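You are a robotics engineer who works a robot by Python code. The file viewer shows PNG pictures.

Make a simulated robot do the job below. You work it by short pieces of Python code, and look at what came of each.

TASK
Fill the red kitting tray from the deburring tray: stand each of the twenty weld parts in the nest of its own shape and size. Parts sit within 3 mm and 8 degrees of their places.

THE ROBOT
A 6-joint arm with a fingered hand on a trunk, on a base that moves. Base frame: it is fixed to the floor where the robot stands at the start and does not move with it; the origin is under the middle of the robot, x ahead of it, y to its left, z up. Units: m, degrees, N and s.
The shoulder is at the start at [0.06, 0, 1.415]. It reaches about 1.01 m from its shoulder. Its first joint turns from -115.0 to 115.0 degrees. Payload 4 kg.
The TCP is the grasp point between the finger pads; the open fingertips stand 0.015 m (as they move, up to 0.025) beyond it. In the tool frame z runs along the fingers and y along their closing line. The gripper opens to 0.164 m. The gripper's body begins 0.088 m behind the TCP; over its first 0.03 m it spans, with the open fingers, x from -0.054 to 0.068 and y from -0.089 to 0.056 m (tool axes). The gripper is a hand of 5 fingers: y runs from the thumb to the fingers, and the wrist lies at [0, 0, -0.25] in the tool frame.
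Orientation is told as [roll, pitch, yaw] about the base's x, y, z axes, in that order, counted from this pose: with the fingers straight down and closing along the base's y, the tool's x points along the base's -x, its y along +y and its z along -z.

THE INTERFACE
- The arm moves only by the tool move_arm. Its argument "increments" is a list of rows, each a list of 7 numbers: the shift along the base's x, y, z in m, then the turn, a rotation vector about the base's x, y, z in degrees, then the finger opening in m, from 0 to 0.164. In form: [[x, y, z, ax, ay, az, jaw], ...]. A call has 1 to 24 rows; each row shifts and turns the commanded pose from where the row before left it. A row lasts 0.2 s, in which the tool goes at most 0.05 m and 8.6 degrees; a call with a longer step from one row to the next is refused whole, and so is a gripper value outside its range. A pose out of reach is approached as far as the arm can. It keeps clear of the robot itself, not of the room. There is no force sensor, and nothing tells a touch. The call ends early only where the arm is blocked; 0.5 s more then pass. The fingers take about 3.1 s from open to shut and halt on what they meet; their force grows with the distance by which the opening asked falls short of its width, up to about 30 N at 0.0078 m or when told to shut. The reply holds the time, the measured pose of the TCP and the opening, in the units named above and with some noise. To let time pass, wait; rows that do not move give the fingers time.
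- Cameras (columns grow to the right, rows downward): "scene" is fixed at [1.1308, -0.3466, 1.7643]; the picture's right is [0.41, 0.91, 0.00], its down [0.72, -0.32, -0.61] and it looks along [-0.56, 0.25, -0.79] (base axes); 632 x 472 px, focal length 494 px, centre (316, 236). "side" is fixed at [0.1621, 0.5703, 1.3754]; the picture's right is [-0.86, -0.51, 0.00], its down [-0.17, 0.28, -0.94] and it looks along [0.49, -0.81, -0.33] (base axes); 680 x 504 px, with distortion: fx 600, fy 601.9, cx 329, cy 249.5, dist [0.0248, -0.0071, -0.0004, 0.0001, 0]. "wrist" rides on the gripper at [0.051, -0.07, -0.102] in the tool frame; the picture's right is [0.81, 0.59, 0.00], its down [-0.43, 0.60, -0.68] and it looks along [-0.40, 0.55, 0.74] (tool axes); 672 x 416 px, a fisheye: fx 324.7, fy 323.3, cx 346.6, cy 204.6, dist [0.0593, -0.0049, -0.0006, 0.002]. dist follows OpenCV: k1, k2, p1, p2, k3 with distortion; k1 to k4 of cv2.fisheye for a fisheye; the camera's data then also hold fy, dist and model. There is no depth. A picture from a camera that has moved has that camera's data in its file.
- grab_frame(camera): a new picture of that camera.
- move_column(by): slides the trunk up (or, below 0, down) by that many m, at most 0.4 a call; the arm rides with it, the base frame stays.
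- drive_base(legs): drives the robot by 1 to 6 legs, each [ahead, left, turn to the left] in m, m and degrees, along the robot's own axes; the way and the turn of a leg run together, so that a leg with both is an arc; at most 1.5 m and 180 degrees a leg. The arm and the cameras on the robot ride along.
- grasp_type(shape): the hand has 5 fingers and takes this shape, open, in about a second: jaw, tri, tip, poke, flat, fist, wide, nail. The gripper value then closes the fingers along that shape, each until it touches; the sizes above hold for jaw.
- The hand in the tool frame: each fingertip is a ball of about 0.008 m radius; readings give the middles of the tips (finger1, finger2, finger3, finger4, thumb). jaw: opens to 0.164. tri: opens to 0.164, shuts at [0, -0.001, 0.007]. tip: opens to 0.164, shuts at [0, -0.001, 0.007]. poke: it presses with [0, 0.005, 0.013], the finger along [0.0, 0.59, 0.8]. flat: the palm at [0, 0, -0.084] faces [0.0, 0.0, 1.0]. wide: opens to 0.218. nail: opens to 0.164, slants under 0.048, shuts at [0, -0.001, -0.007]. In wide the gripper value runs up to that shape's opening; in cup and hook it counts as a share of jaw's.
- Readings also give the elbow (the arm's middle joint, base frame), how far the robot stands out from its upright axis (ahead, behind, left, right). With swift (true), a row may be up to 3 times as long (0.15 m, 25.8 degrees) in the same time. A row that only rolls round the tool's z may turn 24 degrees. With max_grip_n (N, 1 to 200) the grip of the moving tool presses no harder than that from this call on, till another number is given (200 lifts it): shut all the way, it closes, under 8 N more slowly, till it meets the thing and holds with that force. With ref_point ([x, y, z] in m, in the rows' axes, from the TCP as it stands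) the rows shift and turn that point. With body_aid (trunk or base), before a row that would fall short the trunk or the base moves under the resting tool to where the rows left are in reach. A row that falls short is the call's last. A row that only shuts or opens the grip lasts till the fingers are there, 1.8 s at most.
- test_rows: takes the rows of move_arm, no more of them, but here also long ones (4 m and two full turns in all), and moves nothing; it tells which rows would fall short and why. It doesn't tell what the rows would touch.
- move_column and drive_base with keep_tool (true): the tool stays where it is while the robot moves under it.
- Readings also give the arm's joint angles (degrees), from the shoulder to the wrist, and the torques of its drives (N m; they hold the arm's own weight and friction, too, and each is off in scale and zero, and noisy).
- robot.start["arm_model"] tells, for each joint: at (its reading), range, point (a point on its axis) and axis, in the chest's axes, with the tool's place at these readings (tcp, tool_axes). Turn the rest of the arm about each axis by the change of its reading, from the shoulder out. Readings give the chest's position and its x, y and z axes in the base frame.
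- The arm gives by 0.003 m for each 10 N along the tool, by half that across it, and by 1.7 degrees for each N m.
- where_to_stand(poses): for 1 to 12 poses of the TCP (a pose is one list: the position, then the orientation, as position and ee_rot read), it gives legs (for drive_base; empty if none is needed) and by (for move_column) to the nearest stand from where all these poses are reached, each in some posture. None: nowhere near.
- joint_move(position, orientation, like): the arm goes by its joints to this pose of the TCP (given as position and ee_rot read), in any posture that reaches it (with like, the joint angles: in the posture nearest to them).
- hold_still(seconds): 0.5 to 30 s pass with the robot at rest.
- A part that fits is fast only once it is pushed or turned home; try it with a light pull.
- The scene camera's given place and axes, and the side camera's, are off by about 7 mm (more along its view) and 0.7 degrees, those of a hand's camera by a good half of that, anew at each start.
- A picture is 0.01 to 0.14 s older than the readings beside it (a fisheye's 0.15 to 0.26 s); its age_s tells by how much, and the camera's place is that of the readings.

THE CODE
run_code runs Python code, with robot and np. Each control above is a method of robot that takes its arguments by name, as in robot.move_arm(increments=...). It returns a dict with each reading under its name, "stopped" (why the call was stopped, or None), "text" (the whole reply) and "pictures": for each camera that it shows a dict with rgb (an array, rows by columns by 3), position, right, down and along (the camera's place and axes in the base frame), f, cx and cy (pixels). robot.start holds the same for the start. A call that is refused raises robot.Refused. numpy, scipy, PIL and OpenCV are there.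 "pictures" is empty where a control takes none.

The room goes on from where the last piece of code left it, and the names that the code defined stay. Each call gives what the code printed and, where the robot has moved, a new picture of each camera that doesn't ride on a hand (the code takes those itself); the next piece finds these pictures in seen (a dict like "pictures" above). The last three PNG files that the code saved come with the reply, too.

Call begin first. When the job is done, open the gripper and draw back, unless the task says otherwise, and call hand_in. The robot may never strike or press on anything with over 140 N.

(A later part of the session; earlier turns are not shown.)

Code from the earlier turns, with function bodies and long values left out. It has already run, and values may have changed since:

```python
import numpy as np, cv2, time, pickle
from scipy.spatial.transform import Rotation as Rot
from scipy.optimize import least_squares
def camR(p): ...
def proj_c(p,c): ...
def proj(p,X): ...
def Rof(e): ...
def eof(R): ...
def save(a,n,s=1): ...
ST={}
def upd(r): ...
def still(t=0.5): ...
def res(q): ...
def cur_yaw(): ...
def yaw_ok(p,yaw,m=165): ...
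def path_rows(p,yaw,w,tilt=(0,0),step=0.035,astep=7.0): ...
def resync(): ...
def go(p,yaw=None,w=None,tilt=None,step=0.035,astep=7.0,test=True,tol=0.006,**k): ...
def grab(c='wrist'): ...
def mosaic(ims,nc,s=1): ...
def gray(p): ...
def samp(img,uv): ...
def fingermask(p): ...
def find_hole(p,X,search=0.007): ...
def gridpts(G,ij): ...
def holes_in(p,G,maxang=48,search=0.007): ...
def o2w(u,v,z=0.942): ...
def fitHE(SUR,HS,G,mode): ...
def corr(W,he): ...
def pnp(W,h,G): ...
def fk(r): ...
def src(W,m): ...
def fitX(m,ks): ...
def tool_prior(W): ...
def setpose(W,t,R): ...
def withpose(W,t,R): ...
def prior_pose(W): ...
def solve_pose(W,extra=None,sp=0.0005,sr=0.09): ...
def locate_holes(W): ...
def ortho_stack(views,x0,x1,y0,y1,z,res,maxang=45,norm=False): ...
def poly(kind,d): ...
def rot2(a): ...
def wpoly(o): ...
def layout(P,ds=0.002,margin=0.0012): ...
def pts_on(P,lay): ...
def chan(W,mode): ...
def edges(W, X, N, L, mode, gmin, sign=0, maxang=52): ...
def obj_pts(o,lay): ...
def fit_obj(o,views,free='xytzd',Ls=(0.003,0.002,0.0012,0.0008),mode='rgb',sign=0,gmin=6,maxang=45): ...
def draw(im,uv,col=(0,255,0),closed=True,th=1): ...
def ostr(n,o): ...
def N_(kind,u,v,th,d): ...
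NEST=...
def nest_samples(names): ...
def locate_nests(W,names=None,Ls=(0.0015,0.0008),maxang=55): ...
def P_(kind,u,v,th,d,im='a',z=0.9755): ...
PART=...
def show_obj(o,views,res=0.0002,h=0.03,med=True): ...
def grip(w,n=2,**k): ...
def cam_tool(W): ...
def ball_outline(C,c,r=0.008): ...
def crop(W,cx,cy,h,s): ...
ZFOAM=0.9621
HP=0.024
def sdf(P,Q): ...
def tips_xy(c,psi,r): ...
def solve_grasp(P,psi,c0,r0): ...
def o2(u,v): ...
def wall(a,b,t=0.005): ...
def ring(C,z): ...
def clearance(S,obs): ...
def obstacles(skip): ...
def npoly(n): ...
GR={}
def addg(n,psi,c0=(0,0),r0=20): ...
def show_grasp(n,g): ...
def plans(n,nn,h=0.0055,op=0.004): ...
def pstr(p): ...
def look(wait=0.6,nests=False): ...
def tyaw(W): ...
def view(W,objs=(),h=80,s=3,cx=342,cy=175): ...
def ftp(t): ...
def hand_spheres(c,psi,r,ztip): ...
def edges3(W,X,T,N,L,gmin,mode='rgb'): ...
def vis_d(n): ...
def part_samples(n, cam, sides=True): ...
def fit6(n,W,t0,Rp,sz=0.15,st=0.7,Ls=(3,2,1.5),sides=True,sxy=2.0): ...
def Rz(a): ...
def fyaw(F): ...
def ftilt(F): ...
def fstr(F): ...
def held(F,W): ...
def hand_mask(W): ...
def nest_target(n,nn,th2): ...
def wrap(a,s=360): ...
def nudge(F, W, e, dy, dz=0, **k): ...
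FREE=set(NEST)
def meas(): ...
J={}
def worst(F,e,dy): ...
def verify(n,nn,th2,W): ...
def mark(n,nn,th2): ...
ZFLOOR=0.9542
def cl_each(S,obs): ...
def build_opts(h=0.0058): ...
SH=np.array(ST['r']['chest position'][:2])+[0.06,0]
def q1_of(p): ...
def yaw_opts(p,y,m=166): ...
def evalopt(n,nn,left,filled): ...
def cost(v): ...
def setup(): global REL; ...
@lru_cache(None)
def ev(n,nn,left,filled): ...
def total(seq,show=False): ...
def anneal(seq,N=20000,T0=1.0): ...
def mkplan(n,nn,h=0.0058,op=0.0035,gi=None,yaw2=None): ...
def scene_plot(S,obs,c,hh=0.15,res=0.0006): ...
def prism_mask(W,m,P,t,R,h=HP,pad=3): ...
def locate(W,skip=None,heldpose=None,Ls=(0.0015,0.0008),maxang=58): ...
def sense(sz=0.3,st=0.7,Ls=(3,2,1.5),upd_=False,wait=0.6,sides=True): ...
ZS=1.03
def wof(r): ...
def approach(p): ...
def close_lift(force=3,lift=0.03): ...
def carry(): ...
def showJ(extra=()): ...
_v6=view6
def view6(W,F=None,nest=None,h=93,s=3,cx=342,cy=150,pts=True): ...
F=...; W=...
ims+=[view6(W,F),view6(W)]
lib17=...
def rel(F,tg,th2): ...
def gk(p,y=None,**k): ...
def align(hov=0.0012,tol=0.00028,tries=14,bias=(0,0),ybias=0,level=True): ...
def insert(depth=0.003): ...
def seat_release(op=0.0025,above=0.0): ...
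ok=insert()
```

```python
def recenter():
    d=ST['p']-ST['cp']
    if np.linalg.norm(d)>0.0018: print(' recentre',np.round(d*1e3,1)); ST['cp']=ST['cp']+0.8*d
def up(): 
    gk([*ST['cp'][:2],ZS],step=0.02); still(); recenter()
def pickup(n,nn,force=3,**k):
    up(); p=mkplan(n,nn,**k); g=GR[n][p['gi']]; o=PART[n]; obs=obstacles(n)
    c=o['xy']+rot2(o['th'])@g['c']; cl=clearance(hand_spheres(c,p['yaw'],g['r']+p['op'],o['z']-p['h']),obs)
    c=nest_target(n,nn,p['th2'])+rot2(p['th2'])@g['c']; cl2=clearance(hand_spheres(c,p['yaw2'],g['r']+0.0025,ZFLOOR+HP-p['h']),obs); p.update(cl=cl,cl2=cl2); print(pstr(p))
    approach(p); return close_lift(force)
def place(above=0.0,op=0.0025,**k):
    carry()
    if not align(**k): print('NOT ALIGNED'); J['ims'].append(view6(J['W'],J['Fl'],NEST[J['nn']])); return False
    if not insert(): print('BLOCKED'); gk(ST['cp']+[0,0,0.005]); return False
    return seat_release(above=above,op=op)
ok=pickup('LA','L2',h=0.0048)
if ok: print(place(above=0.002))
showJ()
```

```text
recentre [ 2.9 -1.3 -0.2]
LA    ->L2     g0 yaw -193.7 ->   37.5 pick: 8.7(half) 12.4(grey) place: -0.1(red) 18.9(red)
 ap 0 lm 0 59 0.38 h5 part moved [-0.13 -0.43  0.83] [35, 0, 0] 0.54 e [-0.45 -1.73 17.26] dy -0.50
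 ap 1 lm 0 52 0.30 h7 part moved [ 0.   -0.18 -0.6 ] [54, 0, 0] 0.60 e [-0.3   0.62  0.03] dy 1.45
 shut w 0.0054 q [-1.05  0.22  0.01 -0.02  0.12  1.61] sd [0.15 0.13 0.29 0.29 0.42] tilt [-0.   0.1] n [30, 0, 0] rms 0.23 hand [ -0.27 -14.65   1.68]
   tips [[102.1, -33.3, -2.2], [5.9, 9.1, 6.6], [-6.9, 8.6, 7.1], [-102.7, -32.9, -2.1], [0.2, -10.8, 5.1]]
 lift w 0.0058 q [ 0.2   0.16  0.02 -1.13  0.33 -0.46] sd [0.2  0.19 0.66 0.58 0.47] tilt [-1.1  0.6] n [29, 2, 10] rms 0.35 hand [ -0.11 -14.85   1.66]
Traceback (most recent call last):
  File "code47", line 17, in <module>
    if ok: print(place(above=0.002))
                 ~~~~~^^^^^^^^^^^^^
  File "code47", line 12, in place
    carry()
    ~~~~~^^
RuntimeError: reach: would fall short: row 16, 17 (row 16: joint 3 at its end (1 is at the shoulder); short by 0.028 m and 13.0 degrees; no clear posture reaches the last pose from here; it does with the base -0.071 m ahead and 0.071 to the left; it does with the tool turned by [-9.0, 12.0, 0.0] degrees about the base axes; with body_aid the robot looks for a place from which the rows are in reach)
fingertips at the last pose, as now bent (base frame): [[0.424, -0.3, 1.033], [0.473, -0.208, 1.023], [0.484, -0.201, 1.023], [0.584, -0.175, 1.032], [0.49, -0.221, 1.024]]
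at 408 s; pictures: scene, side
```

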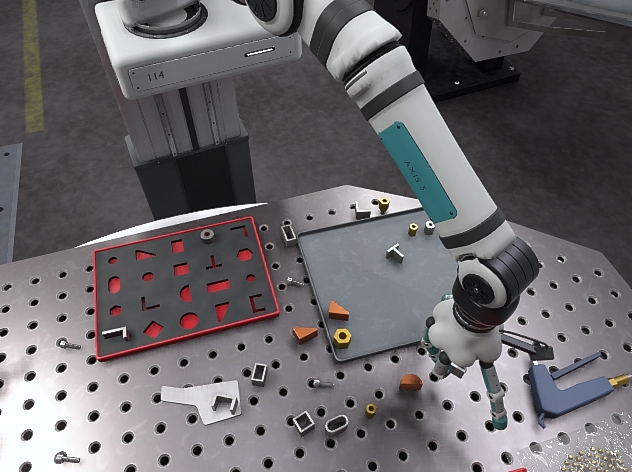

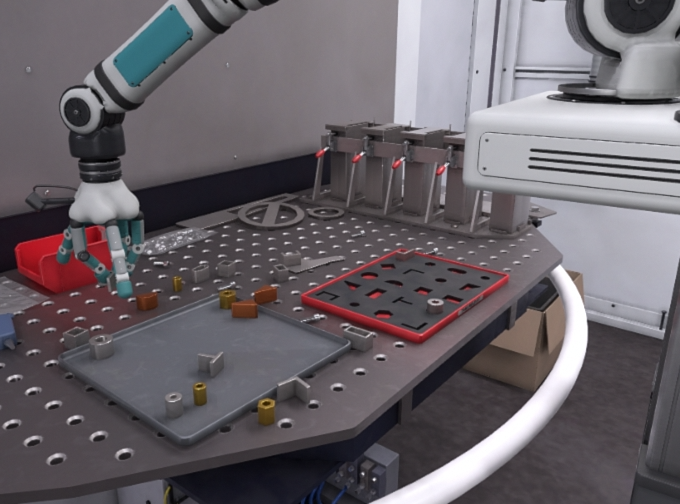

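```python
def drive(dx,dy=0):
    global SH
    r=upd(robot.drive_base(legs=[[dx,dy,0]])); still(); resync(); ST['ce'][:2]=np.round(ST['ce'][:2]*0); SH=np.array(ST['r']['chest position'][:2])+[0.06,0]; print('base',ST['r']['robot x, y, heading'],SH)
go([0.80,-0.08,1.05]); drive(-0.06)
W=look(); F=fit6('LA',W,*held(J['F'],W),sz=0.4,st=1.0); print(fstr(F)); J['ims'].append(view6(W,F)); J['F']=F
print(place(above=0.002)); showJ()
```

```text
base [0.1425, -0.2372, 0.1] [ 0.2042 -0.2352]
q [ 0.08  0.08 -0.1  -1.11  0.09  1.08] sd [0.21 0.19 0.59 0.55 0.45] tilt [-2.3  0.5] n [28, 2, 10] rms 0.32 hand [ -0.04 -14.95   1.76]
 al 0 lm 116 36 0.23 h0 e [ 2.64 -2.76  3.74] dy -1.31 worst 3.29 tilt [2.  1.1] [26, 2, 10] 0.42 [  0.27 -14.72   1.79]
 al 1 lm 101 30 0.19 h0 e [-0.26  0.25  1.48] dy 0.02 worst 0.30 tilt [ 1.  -0.7] [23, 2, 10] 0.40 [  0.31 -14.84   1.72]
 al 2 lm 101 30 0.20 h0 e [-0.82  0.07  1.23] dy -0.12 worst 0.86 tilt [-0.1 -0.6] [23, 2, 9] 0.22 [  0.31 -14.89   1.73]
 al 3 lm 104 29 0.17 h0 e [0.23 0.09 1.03] dy -0.14 worst 0.25 tilt [-0.4 -1.2] [22, 2, 10] 0.30 [  0.31 -14.89   1.73]
 ins e [ 0.78  0.34 -3.57] dy -0.13 tilt [-0.1 -2.7] shift in hand [-0.22  0.32  0.25] px [0.1 0.5] [22, 0, 0] 0.28
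 seated top z 0.9805 shift [-0.13  0.14  0.03] tilt [-0.  -2.1] w 0.0054
 check LA in L2: off [-0.36  0.07 -1.33] dyaw -1.1 tilt [-0.2 -0.5] [38, 0, 0] 0.21
 rests at [-0.37 -0.71 -1.16] 0.27
True
at 433 s; pictures: scene, side, a.png
```

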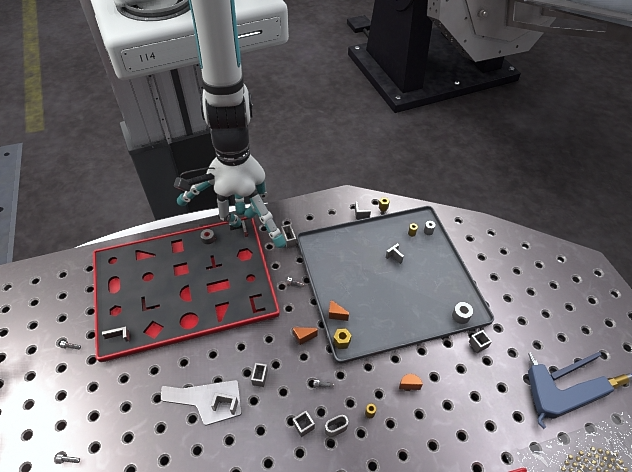

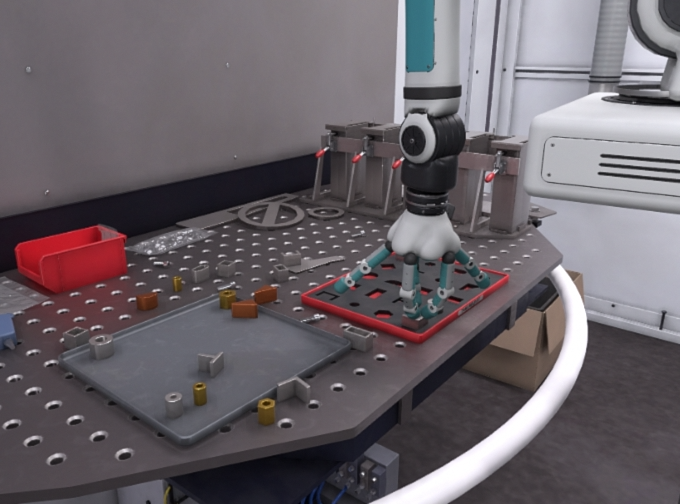

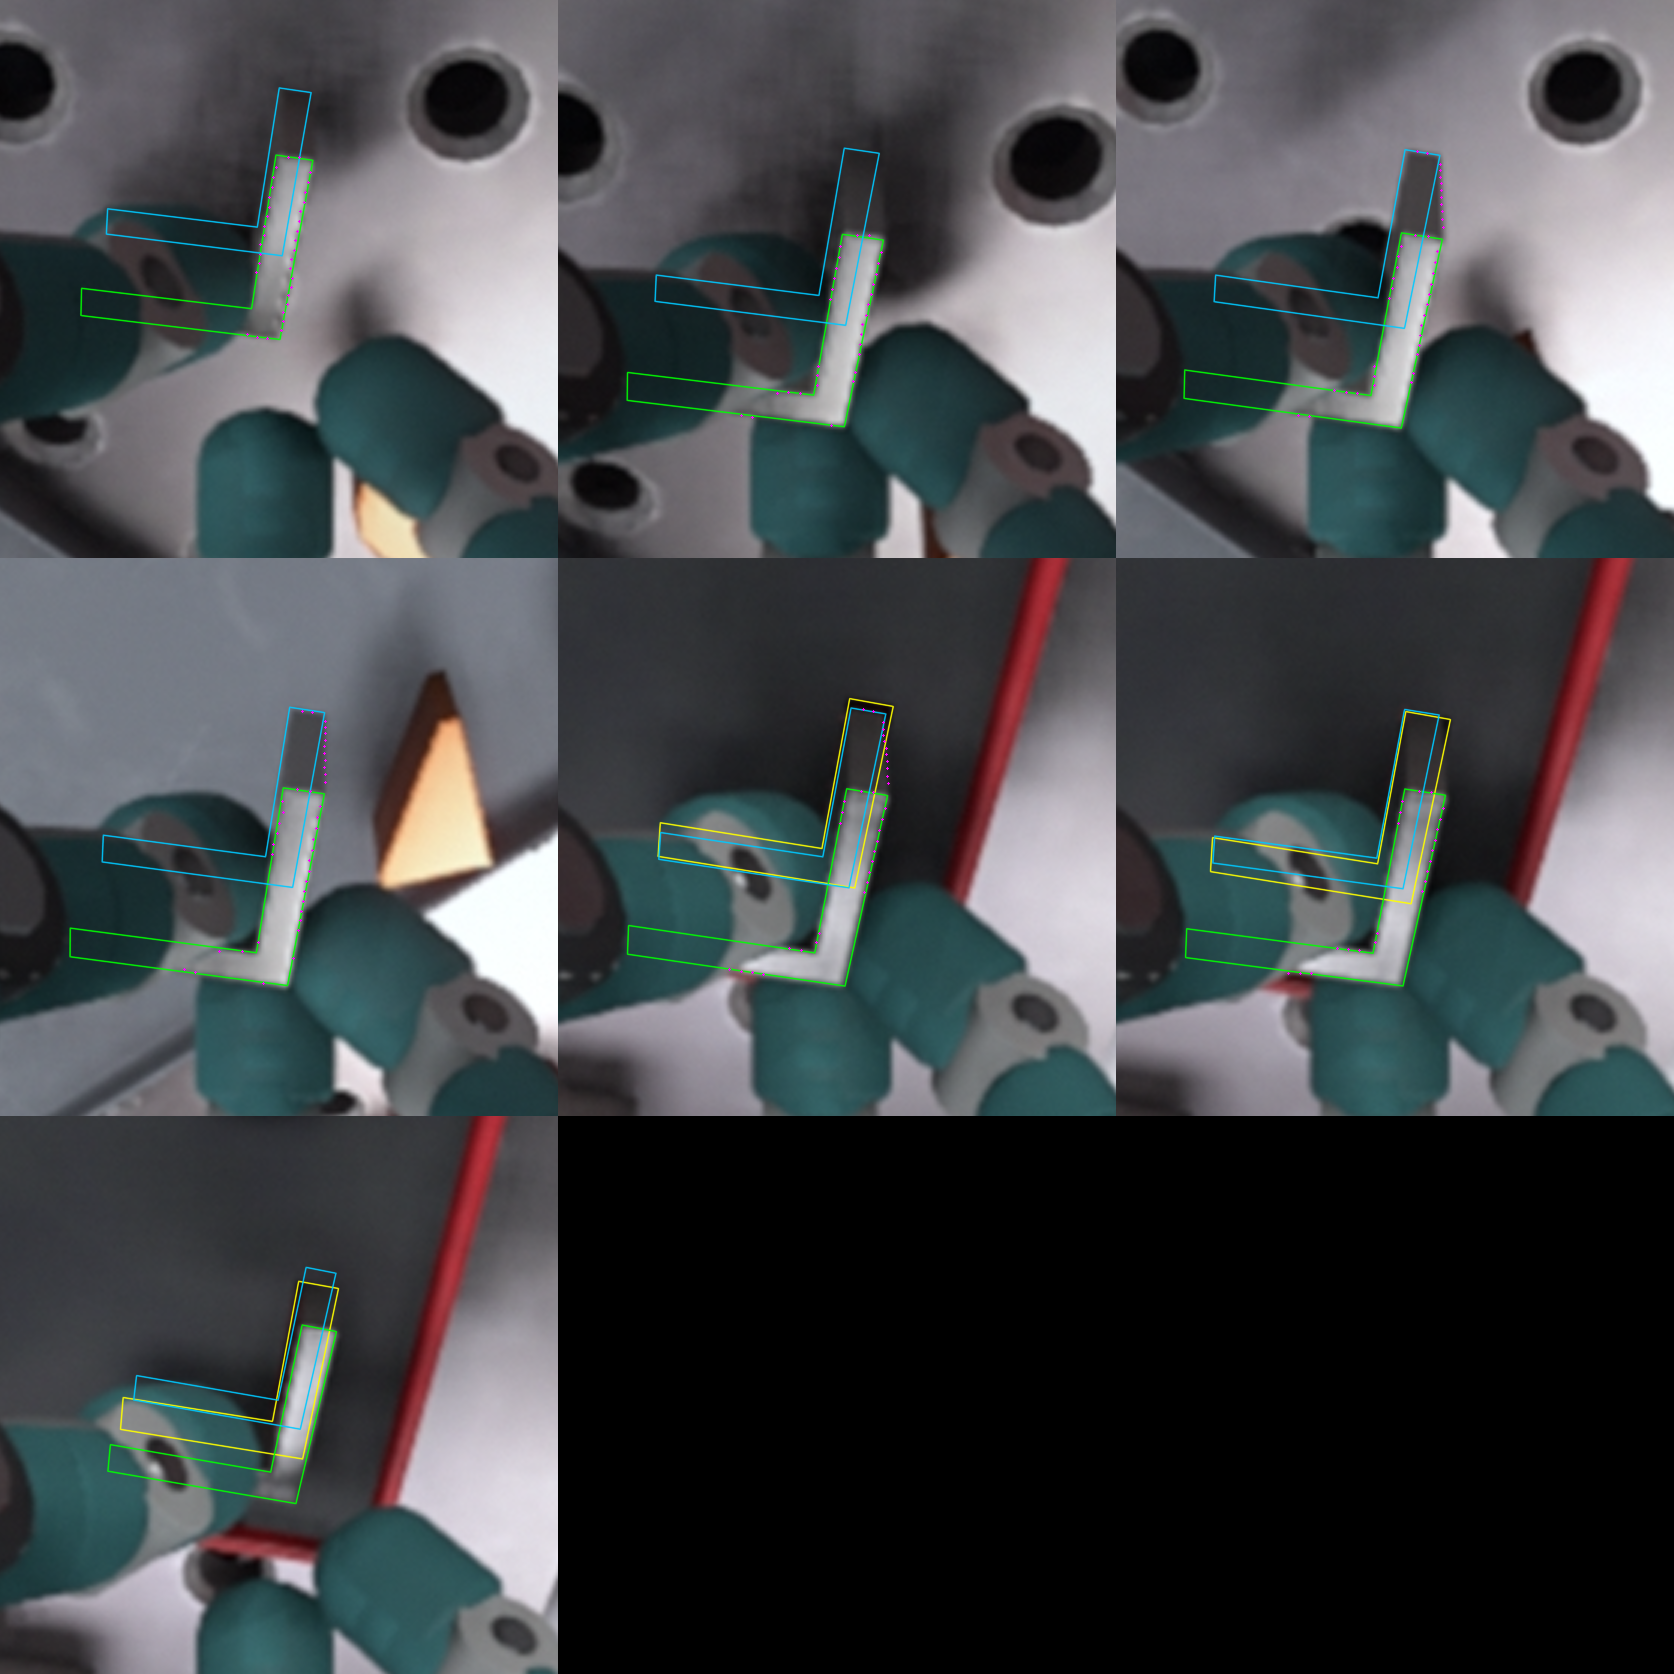

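```python
PK,PL=build_opts()
ok=pickup('rectS','rectS',h=0.0058)
if ok: print(place())
showJ()
```

```text
recentre [ 0.1 -2.9  0.2]
rectS ->rectS  g1 yaw -213.1 ->   -7.6 pick: 11.0(U) 7.5(triB) place: 7.3(red) 56.3(red)
Traceback (most recent call last):
  File "code49", line 2, in <module>
    ok=pickup('rectS','rectS',h=0.0058)
  File "code47", line 10, in pickup
    approach(p); return close_lift(force)
    ~~~~~~~~^^^
RuntimeError: reach: would fall short: row 1, 2, 3, 4, 5, 6, 7, 8, 9, 10, 11, 12, 13, 14, 15, 16 (row 1: joint 3, 6 at its end (1 is at the shoulder); short by 0.016 m and 12.0 degrees; another posture of the arm reaches the last pose; with body_aid the robot looks for a place from which the rows are in reach)
fingertips at the last pose, as now bent (base frame): [[0.911, -0.32, 1.04], [0.798, -0.304, 1.022], [0.783, -0.294, 1.022], [0.723, -0.197, 1.04], [0.806, -0.277, 1.022]]
at 434 s; pictures: scene, side
```

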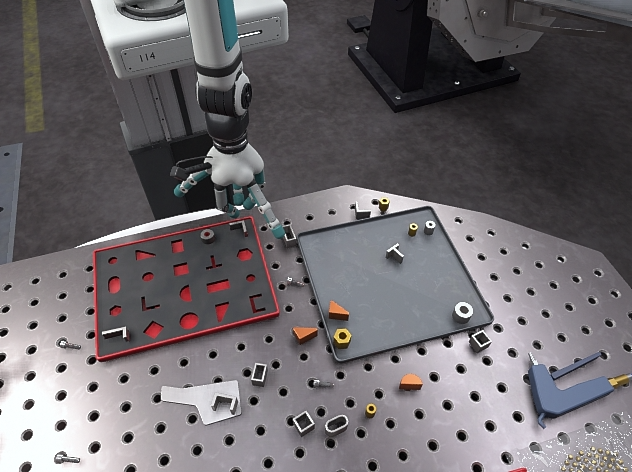

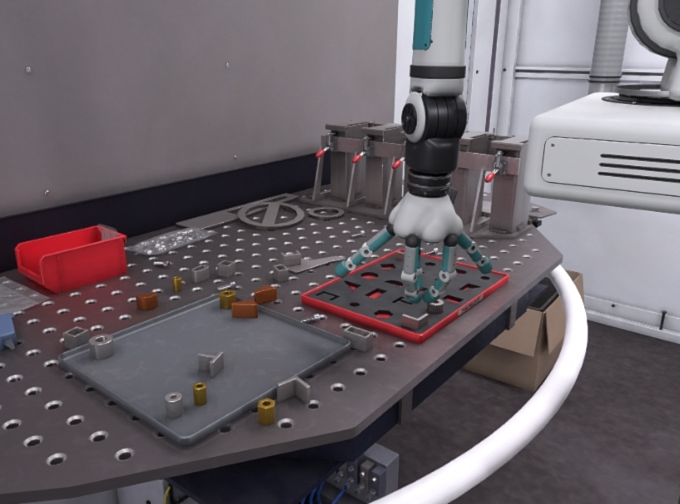

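```python
print(ST['r']['text']); print(ST['cp'],ST['ce'],SH,q1_of(ST['cp']))
```

```text
time_s: 434.2
position: [0.4823, -0.2101, 1.0302]
ee_rot: [-3.3, -0.6, 38.0]
width: 0.0134
shape: tri
fingertips: [[0.1119, -0.0371, -0.0115], [0.0087, 0.0121, 0.0069], [-0.0092, 0.012, 0.0074], [-0.1131, -0.0377, -0.0113], [0.0003, -0.0148, 0.0072]]
joint angles: [-7.9, 34.5, 0.0, 145.4, 47.0, -3.3, -167.3]
joint torques: [0.1, -15.87, -0.26, -1.63, -0.06, -0.21, 0.03]
elbow: [0.4304, -0.2113, 1.6818]
trunk travel left (down, up): [-0.943, 0.047]
robot x, y, heading: [0.1426, -0.2372, 0.1]
stands out: [0.466, 0.347, 0.308, 0.308]
chest position: [0.1437, -0.2359, 1.4158]
chest axes: [[1.0, -0.004, -0.0011], [0.004, 1.0, -0.001], [0.0011, 0.001, 1.0]]
[ 0.4823 -0.2095  1.0302] [-2.9712 -0.4146 38.1783] [ 0.2042 -0.2352] -5.275524628461097
at 434 s; pictures: none, as the robot has not moved
```

```python
for tgt,yw in [([0.50,-0.21,1.03],30),([0.54,-0.21,1.03],20),([0.60,-0.22,1.03],10)]:
    try: go(tgt,yw,step=0.01,astep=2); print(ST['r']['joint angles'],ST['p'],ST['r']['ee_rot'])
    except RuntimeError as e: print(str(e)[:400]); break
```

```text
reach: would fall short: row 3 (row 3: joint 6 at its end (1 is at the shoulder); short by 0.005 m and 2.0 degrees; another posture of the arm reaches the last pose; with body_aid the robot looks for a place from which the rows are in reach)
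fingertips at the last pose, as now bent (base frame): [[0.422, -0.297, 1.04], [0.487, -0.204, 1.022], [0.503, -0.195, 1.022], [0.618, -0.185, 1.04], [0.509,
at 434 s; pictures: scene, side
```

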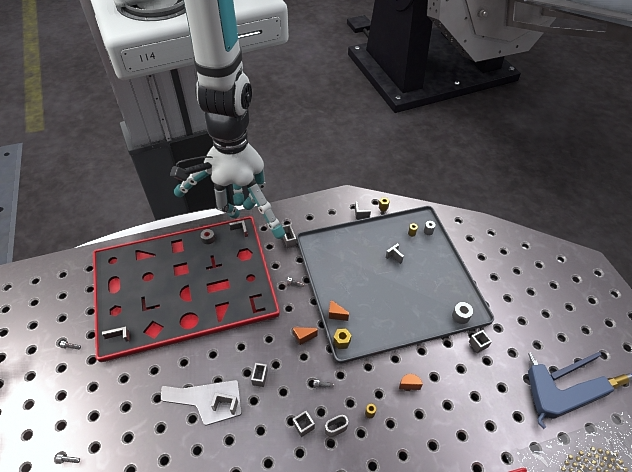

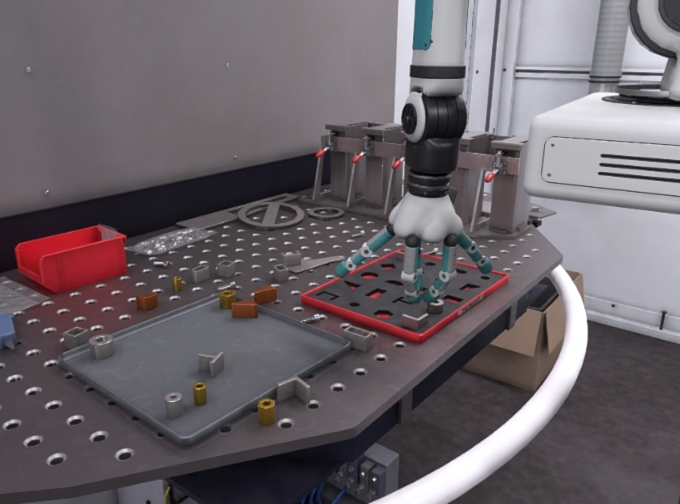

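```python
q0=np.array(ST['r']['joint angles']); q1=np.array([-4,24,0,134,0,22,-106.])
for s_ in np.linspace(0,1,6):
    rr=dict(ST['r']); rr['joint angles']=q0+(q1-q0)*s_; pp,RR=fk(rr); print(pp+ST['r']['chest position'],np.round(eof(RR),1))
pp=pp+ST['r']['chest position']
r=upd(robot.joint_move(position=[float(v) for v in pp],orientation=[0,0,20],like=list(map(float,q1)))); still(); resync(); print(ST['r']['joint angles'],ST['cp'],ST['ce'])
```

```text
[ 0.4838 -0.2095  1.0307] [-3.3 -0.7 38. ]
[ 0.5061 -0.1953  1.0431] [-0.5 -3.2 34.4]
[ 0.5245 -0.1881  1.0579] [ 1.7 -3.9 30.9]
[ 0.5402 -0.1885  1.0743] [ 2.8 -3.2 27.4]
[ 0.5546 -0.1967  1.0922] [ 2.3 -1.7 23.8]
[ 0.5689 -0.2125  1.1119] [-0.   0.1 19.8]
[-3.9, 23.7, 0.0, 134.0, 0.0, 22.3, -106.6] [ 0.5691 -0.2135  1.1118] [ 0.   0.2 20.3]
at 438 s; pictures: scene, side
```

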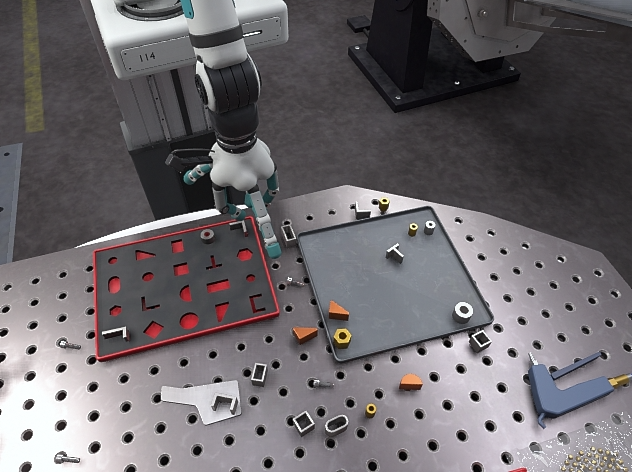

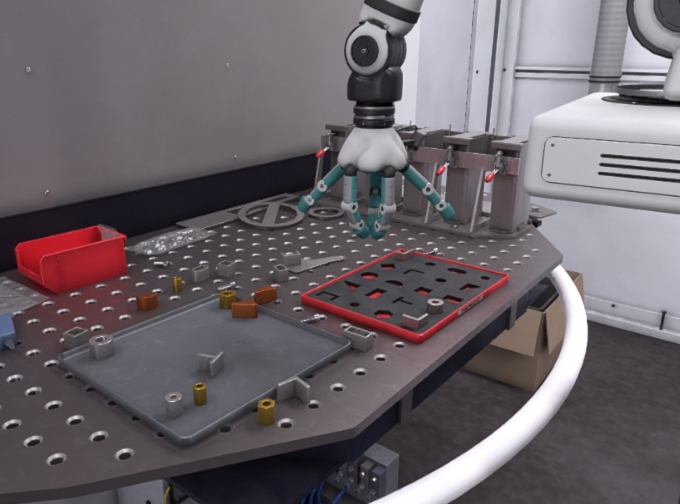

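```python
go([0.70,-0.24,1.14],-40)
upd(robot.move_column(by=-0.07)); still(); resync(); print(ST['cp'],ST['r']['chest position'])
drive(-0.045)
PK,PL=build_opts()
ok=pickup('rectS','rectS',h=0.0058)
if ok: print(place())
print(ST['r']['joint angles']); showJ()
```

```text
[ 0.6999 -0.239   1.0701] [0.1436, -0.2357, 1.3462]
base [0.0957, -0.2414, -0.1] [ 0.1586 -0.2374]
rectS ->rectS  g1 yaw -213.1 ->   -7.6 pick: 11.0(U) 7.5(triB) place: 7.3(red) 56.3(red)
 ap 0 lm 16 62 0.29 h3 part moved [-0.17 -0.09 -0.  ] [51, 0, 0] 0.56 e [ 0.94  1.25 17.99] dy 0.05
 ap 1 lm 0 31 0.38 h3 part moved [-0.16 -0.04 -0.07] [58, 0, 0] 0.56 e [ 0.28 -0.53 -0.3 ] dy 0.10
 shut w 0.019 q [-0.2  -0.26  0.19 -0.01  0.47  0.2 ] sd [0.12 0.07 0.28 0.28 0.39] tilt [-0.   0.5] n [51, 0, 0] rms 0.50 hand [-0.62 -1.82  0.45]
   tips [[101.8, -33.5, -2.3], [10.0, 13.8, 6.7], [-11.7, 13.8, 6.3], [-103.0, -32.0, -2.0], [0.1, -17.3, 6.8]]
 lift w 0.019 q [ 0.51  0.24  0.65 -1.17  1.17  0.22] sd [0.17 0.08 0.33 0.31 0.34] tilt [-1.1  1.6] n [43, 18, 18] rms 0.21 hand [-0.32 -2.3  -0.2 ]
 al 0 lm 160 11 0.20 h0 e [-0.25 -1.77  6.12] dy 0.46 worst 1.89 tilt [0.7 1. ] [35, 17, 10] 0.28 [-0.21 -2.1  -0.17]
 al 1 lm 151 13 0.18 h0 e [0.72 0.11 0.93] dy 0.12 worst 0.72 tilt [ 1.1 -1.1] [39, 17, 7] 0.16 [ 0.01 -2.26 -0.35]
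 al 2 lm 154 13 0.20 h0 e [0.39 0.7  1.29] dy -0.37 worst 0.83 tilt [ 0.4 -0.1] [39, 18, 7] 0.20 [ 0.01 -2.24 -0.34]
 al 3 lm 153 14 0.17 h0 e [-0.37  0.41  0.39] dy 0.25 worst 0.46 tilt [0.1 1.3] [37, 16, 6] 0.25 [-0.27 -1.98 -0.06]
 al 4 lm 160 14 0.19 h0 e [-0.62  0.2   1.54] dy 0.31 worst 0.69 tilt [-0.   1.4] [35, 18, 6] 0.17 [-0.24 -2.03 -0.12]
 al 5 lm 149 13 0.18 h0 e [-0.2  -0.28  1.76] dy -0.37 worst 0.39 tilt [ 0.5 -0.3] [37, 17, 6] 0.17 [-0.   -2.18 -0.3 ]
 al 6 lm 151 14 0.16 h0 e [-0.2   0.24  0.67] dy 0.22 worst 0.27 tilt [ 0.5 -0.4] [38, 17, 5] 0.17 [-0.02 -2.15 -0.24]
 ins e [-0.97 -0.34 -2.95] dy 0.40 tilt [-0.3  1.3] shift in hand [-0.11  0.07 -0.04] px [-0.1  0.3] [38, 0, 0] 0.12
 seated top z 0.9785 shift [-0.07  0.02 -0.05] tilt [0. 0.] w 0.0186
 check rectS in rectS: off [-0.15 -0.97  0.85] dyaw 0.3 tilt [-0.4  0.6] [48, 0, 0] 0.19
 rests at [ 0.22 -0.58  0.18] 0.23
True
[17.4, 29.6, 0.0, 136.9, -4.1, 14.2, -95.4]
at 485 s; pictures: scene, side, a.png
```

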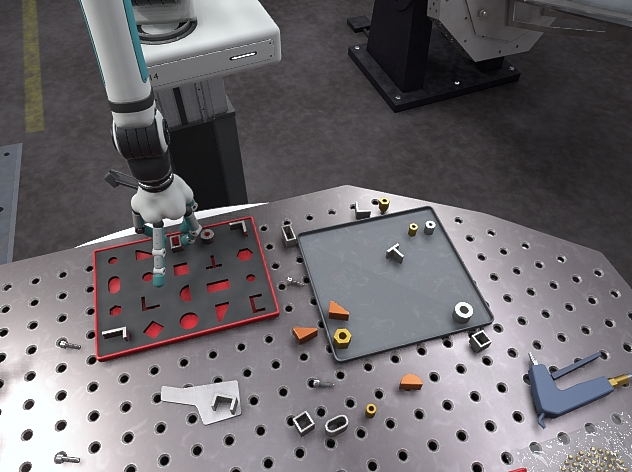

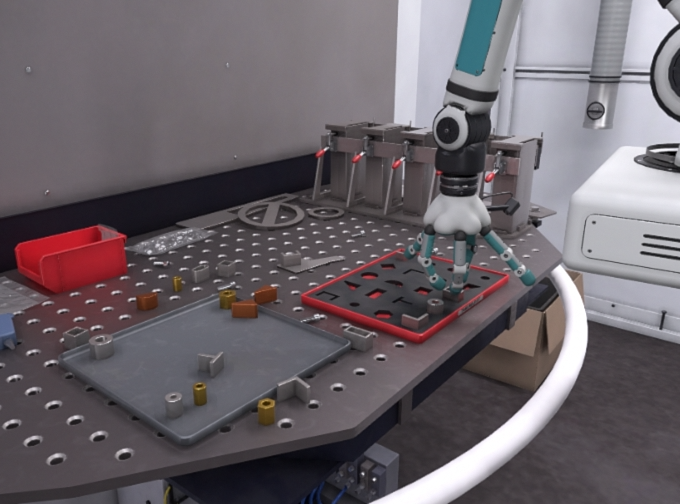

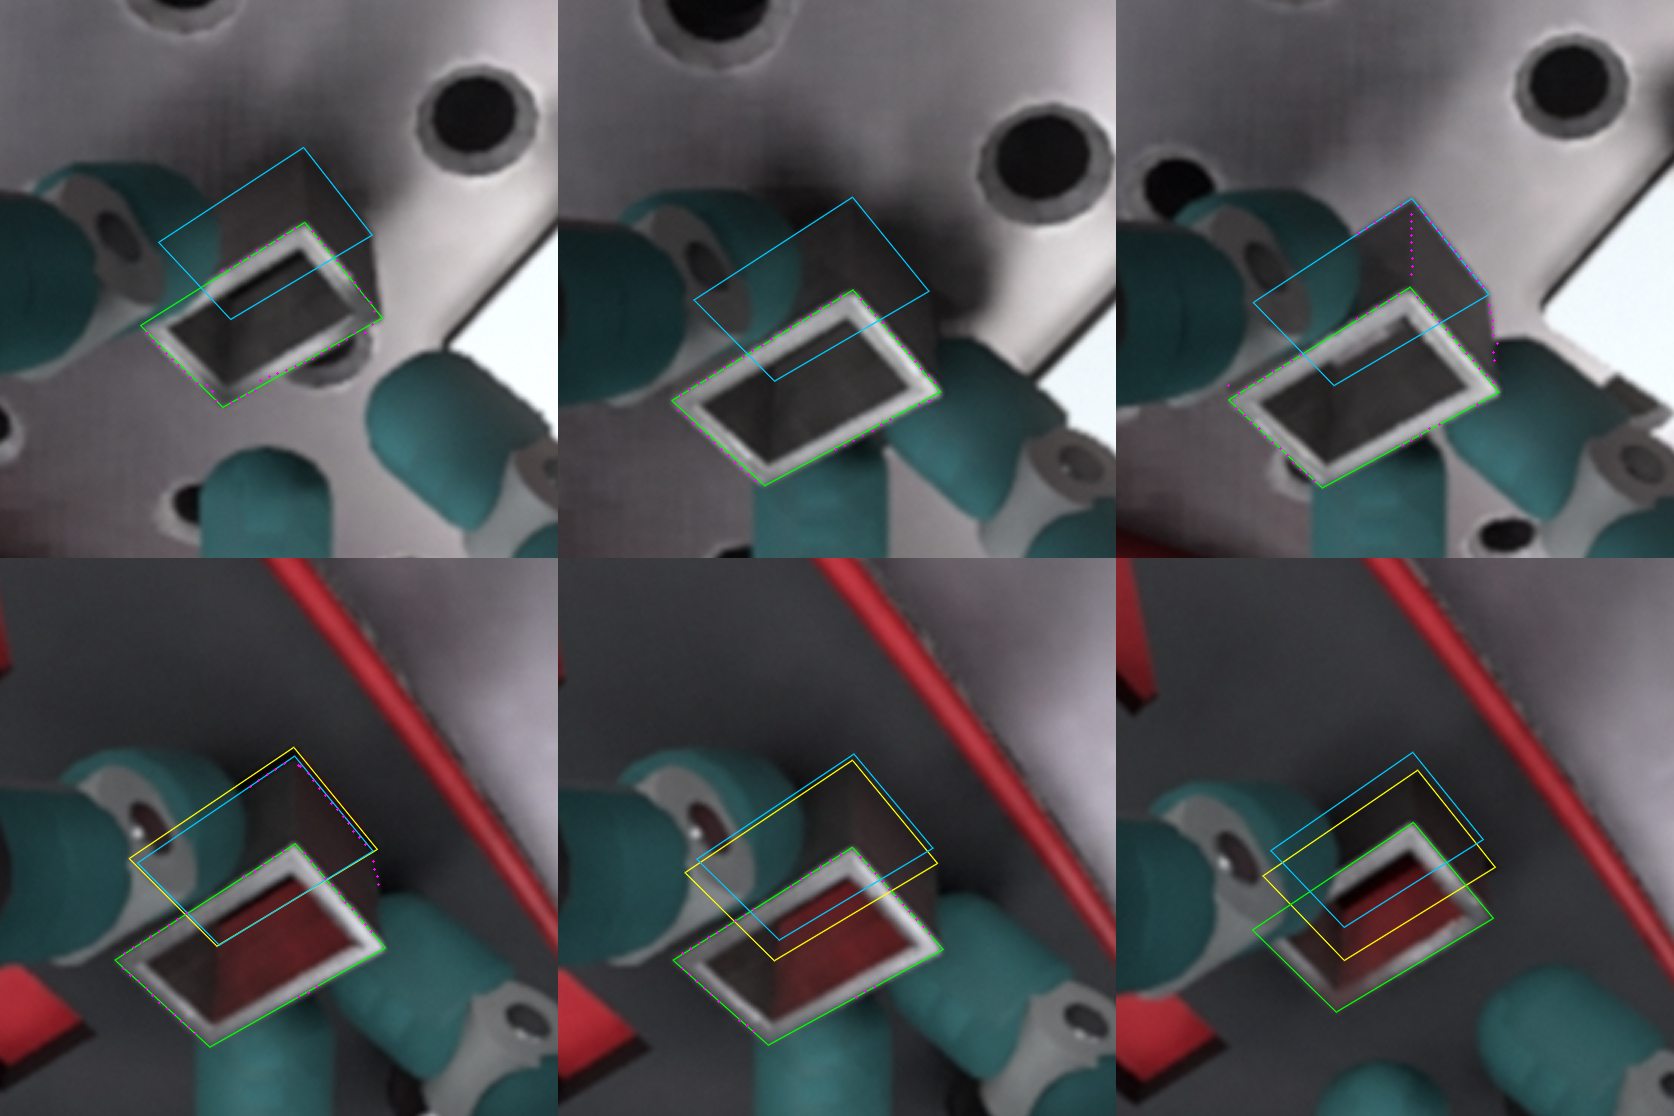

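```python
lib18=r'''
def fit6(n,W,t0,Rp,sz=0.15,st=0.7,Ls=(3,2,1.5),sides=True,sxy=2.0):
    q=np.zeros(7); Rc=camR(W); circ=PART[n]['kind']=='circ'
    pose=lambda q:(t0+q[:3]*1e-3,Rot.from_rotvec(np.radians(q[3:6])).as_matrix()@Rp)
    pri=np.array([sxy,sxy,sz,st,st,0.01 if circ else 5.,0.12])
    for it,L in enumerate(Ls):
        t,R=pose(q); X,T,N,C=part_samples(n,R.T@(W['position']-t),sides and it>0)
        e=edges3(W,(X+N*q[6]*1e-3)@R.T+t,T@R.T,N@R.T,L,3.0); Xe=X[e[0]]; Ne=N[e[0]]*np.where(C[e[0]]==2,0.5,1)[:,None]; sg=np.array([0.55,0.8,0.9])[C[e[0]].astype(int)]*np.sqrt(1+(7/e[3])**2)
        def res(q):
            t,R=pose(q); return np.sum((proj_c(W,((Xe+Ne*q[6]*1e-3)@R.T+t-W['position'])@Rc)-e[1])*e[2],1)
        def f(q):
            r=res(q); c=max(0.5,L*0.35)
            return np.r_[np.sign(r)*c*np.sqrt(np.log1p((r/c)**2))/sg,q/pri]
        s=least_squares(f,q); q=s.x
    t,R=pose(q); r=res(q); Ce=C[e[0]]
    sd=np.sqrt(np.diag(np.linalg.inv(s.jac.T@s.jac)))
    return dict(n=n,t=t,R=R,q=q,sd=sd,cnt=[int((Ce==k).sum()) for k in range(3)],rms=1.48*np.median(abs(r)) if len(r) else 9,uv=e[1],C=Ce,ti=W['TR'].T@(t-W['TP']),Ri=W['TR'].T@R)
'''
open('lib18.py','w').write(lib18); exec(lib18)
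exec(lib17.replace("np.linalg.norm(tl)>1.2","np.linalg.norm(tl)>2.0").replace("W,F,e,dy=sense(); e=e","W,F,e,dy=sense(st=0.55); e=e"))
ok=pickup('triB','tri2',h=0.0058)
if ok: print(place())
print(ST['r']['joint angles']); showJ()
```

```text
triB  ->tri2   g0 yaw -128.6 -> -142.5 pick: 19.7(grey) 11.4(hexB) place: 7.5(red) 26.5(rectS)
 ap 0 lm 32 28 0.28 h5 part moved [-0.55 -0.47 -0.5 ] [56, 0, 0] 0.18 e [ 0.8  -1.03 17.72] dy 0.48
 ap 1 lm 5 28 0.64 h2 part moved [-0.36 -0.02 -0.1 ] [63, 0, 0] 0.23 e [-0.35  1.06 -0.49] dy -0.42
 ap 2 lm 6 26 0.42 h2 part moved [-0.38 -0.04 -0.1 ] [63, 0, 0] 0.23 e [-0.13  0.3  -0.46] dy -0.41
 shut w 0.0156 q [ 0.81 -0.37 -0.03  0.01  0.02 -1.03 -0.25] sd [0.06 0.16 0.29 0.29 0.24] tilt [0. 0.] n [63, 0, 0] rms 0.27 hand [2.45 0.12 0.63]
   tips [[102.8, -32.6, -2.0], [10.6, 13.2, 7.6], [-10.1, 14.3, 6.6], [-102.5, -32.9, -1.7], [0.0, -15.7, 6.8]]
 lift w 0.0161 q [ 0.13  0.14 -0.13 -0.31 -1.39  1.68 -0.23] sd [0.08 0.32 0.87 0.47 0.34] tilt [-0.3 -1.4] n [62, 13, 17] rms 0.26 hand [2.64 0.14 0.77]
 al 0 lm 61 14 0.33 h0 e [ 1.06 -1.07  5.9 ] dy -1.57 worst 1.81 tilt [-0.4 -1.3] [63, 12, 20] 0.55 [2.74 0.32 0.83]
 al 1 lm 58 15 0.28 h0 e [-0.09  0.08  1.26] dy -0.03 worst 0.13 tilt [-0.2 -1.2] [62, 13, 22] 0.53 [2.71 0.31 0.83]
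 ins e [-0.54 -1.33 -4.92] dy -0.86 tilt [-1.1  0.2] shift in hand [-0.76  1.    1.7 ] px [ 0.  -0.3] [63, 0, 0] 0.32
 seated top z 0.9773 shift [-0.5   0.3   1.25] tilt [-0.6 -2.2] w 0.0149
 check triB in tri2: off [-0.84 -1.24 -1.97] dyaw -0.9 tilt [ 0.1 -0.6] [55, 0, 0] 0.25
 rests at [-0.84  0.19 -1.13] 0.28
True
[29.3, 30.7, 0.0, 133.9, -1.2, 15.2, 23.7]
at 515 s; pictures: scene, side, a.png
```

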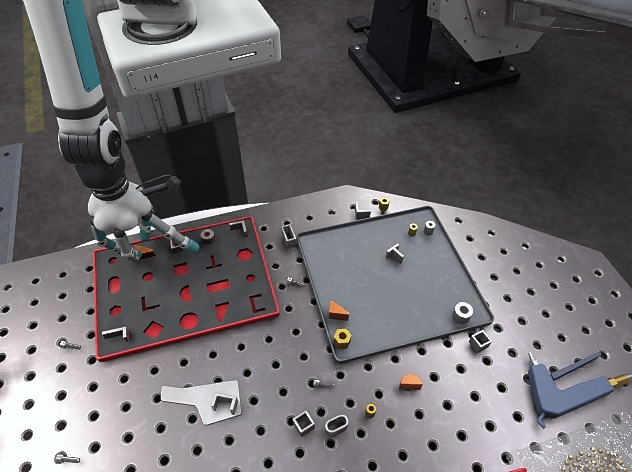

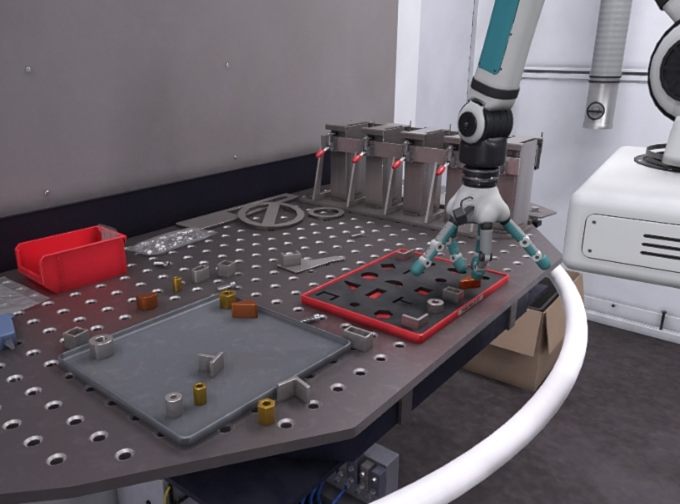

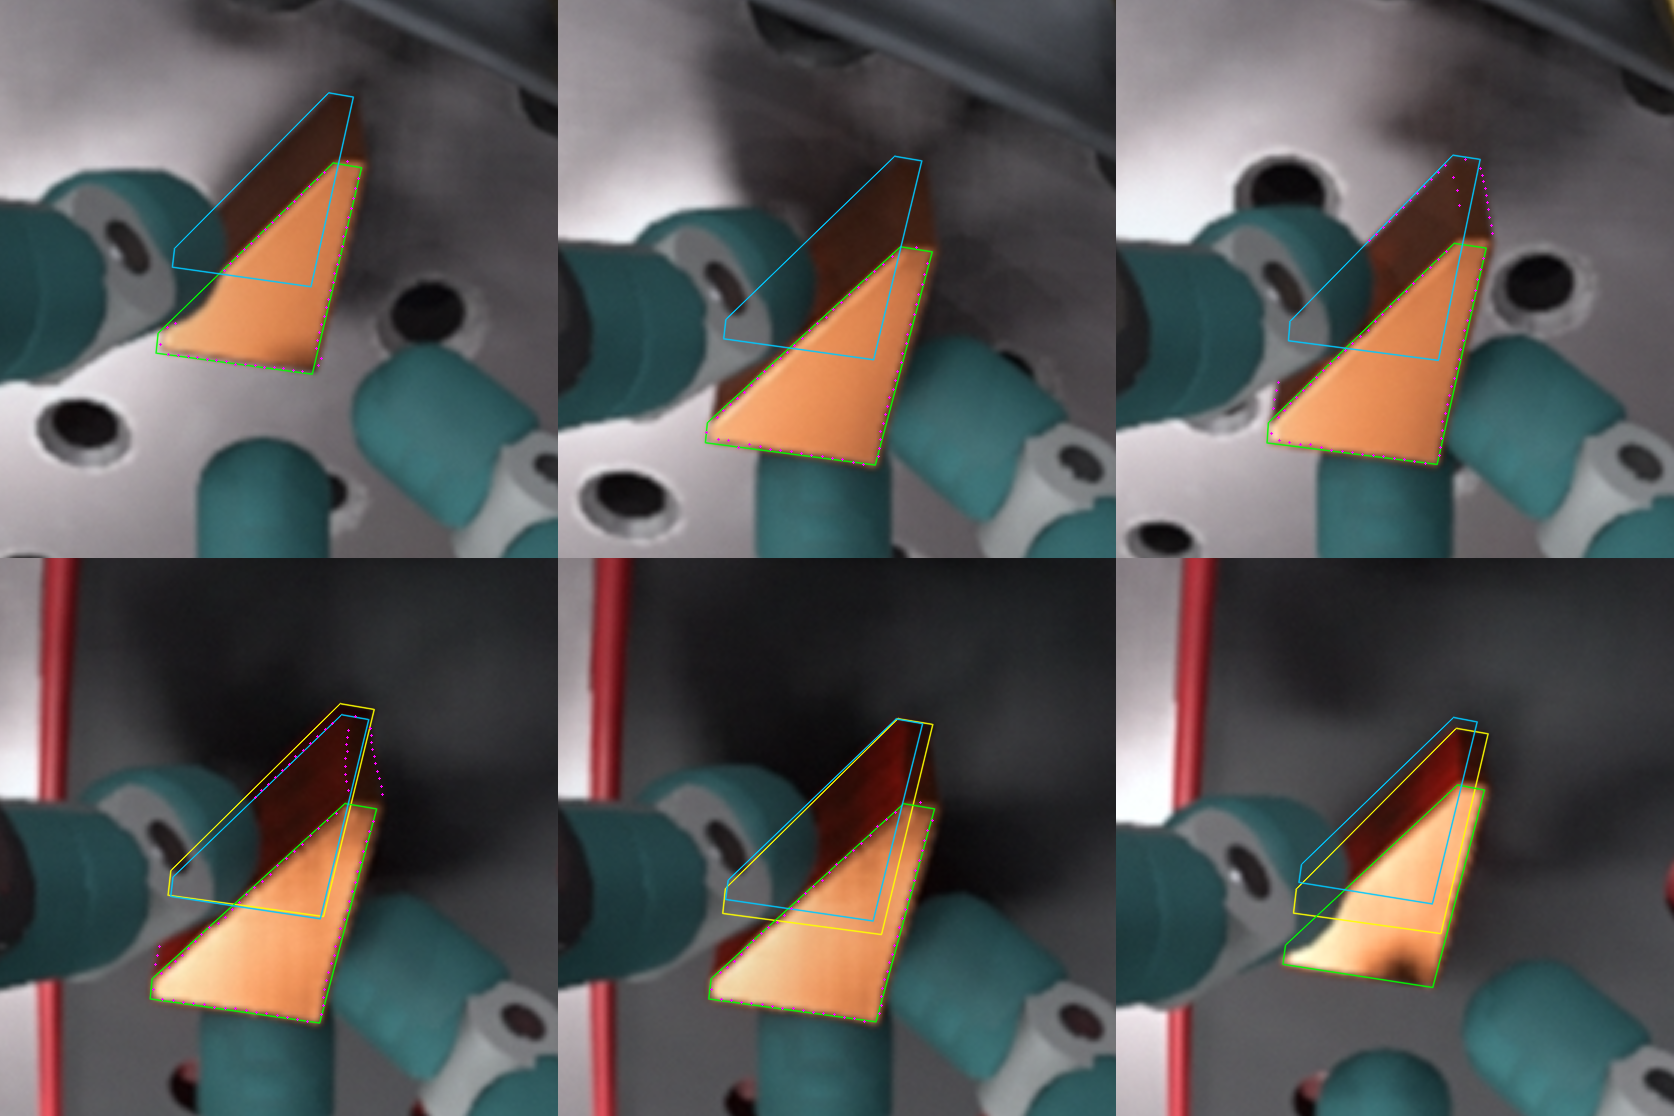

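```python
ok=pickup('U','U',h=0.0055,force=3.5); print(ok); showJ([view6(J['W'])])
```

```text
recentre [ 1.4 -1.7  0.8]
U     ->U      g0 yaw   54.6 -> -187.6 pick: 76.5(red) 12.2(sqB) place: 11.6(red) 7.1(red)
 ap 0 lm 0 0 0.00 h5 part moved [ 0.18  0.01 -0.16] [46, 0, 0] 0.19 e [-0.7   0.19 17.26] dy -0.26
 ap 1 lm 0 0 0.00 h4 part moved [ 0.08  0.01 -0.22] [70, 0, 0] 0.48 e [-0.1   0.2   0.22] dy 0.31
 shut w 0.0008 q [-1.37  0.52  0.02  0.15 -0.04  0.22 -0.07] sd [0.1  0.13 0.28 0.3  0.42] tilt [ 0.2 -0. ] n [41, 0, 0] rms 0.42 hand [ 0.54 -8.37  0.99]
   tips [[100.6, -32.2, -1.0], [6.5, 7.9, 7.0], [-5.8, 7.7, 8.1], [-100.2, -32.9, -0.9], [0.1, -9.8, 7.5]]
 lift w 0.0009 q [-0.05  0.33 -0.32 -0.24 -0.73 -0.91  0.01] sd [0.13 0.23 0.46 0.58 0.34] tilt [-0.  -0.8] n [44, 15, 28] rms 0.50 hand [ 0.3  -8.14  1.32]
True
at 530 s; pictures: scene, side, a.png
```

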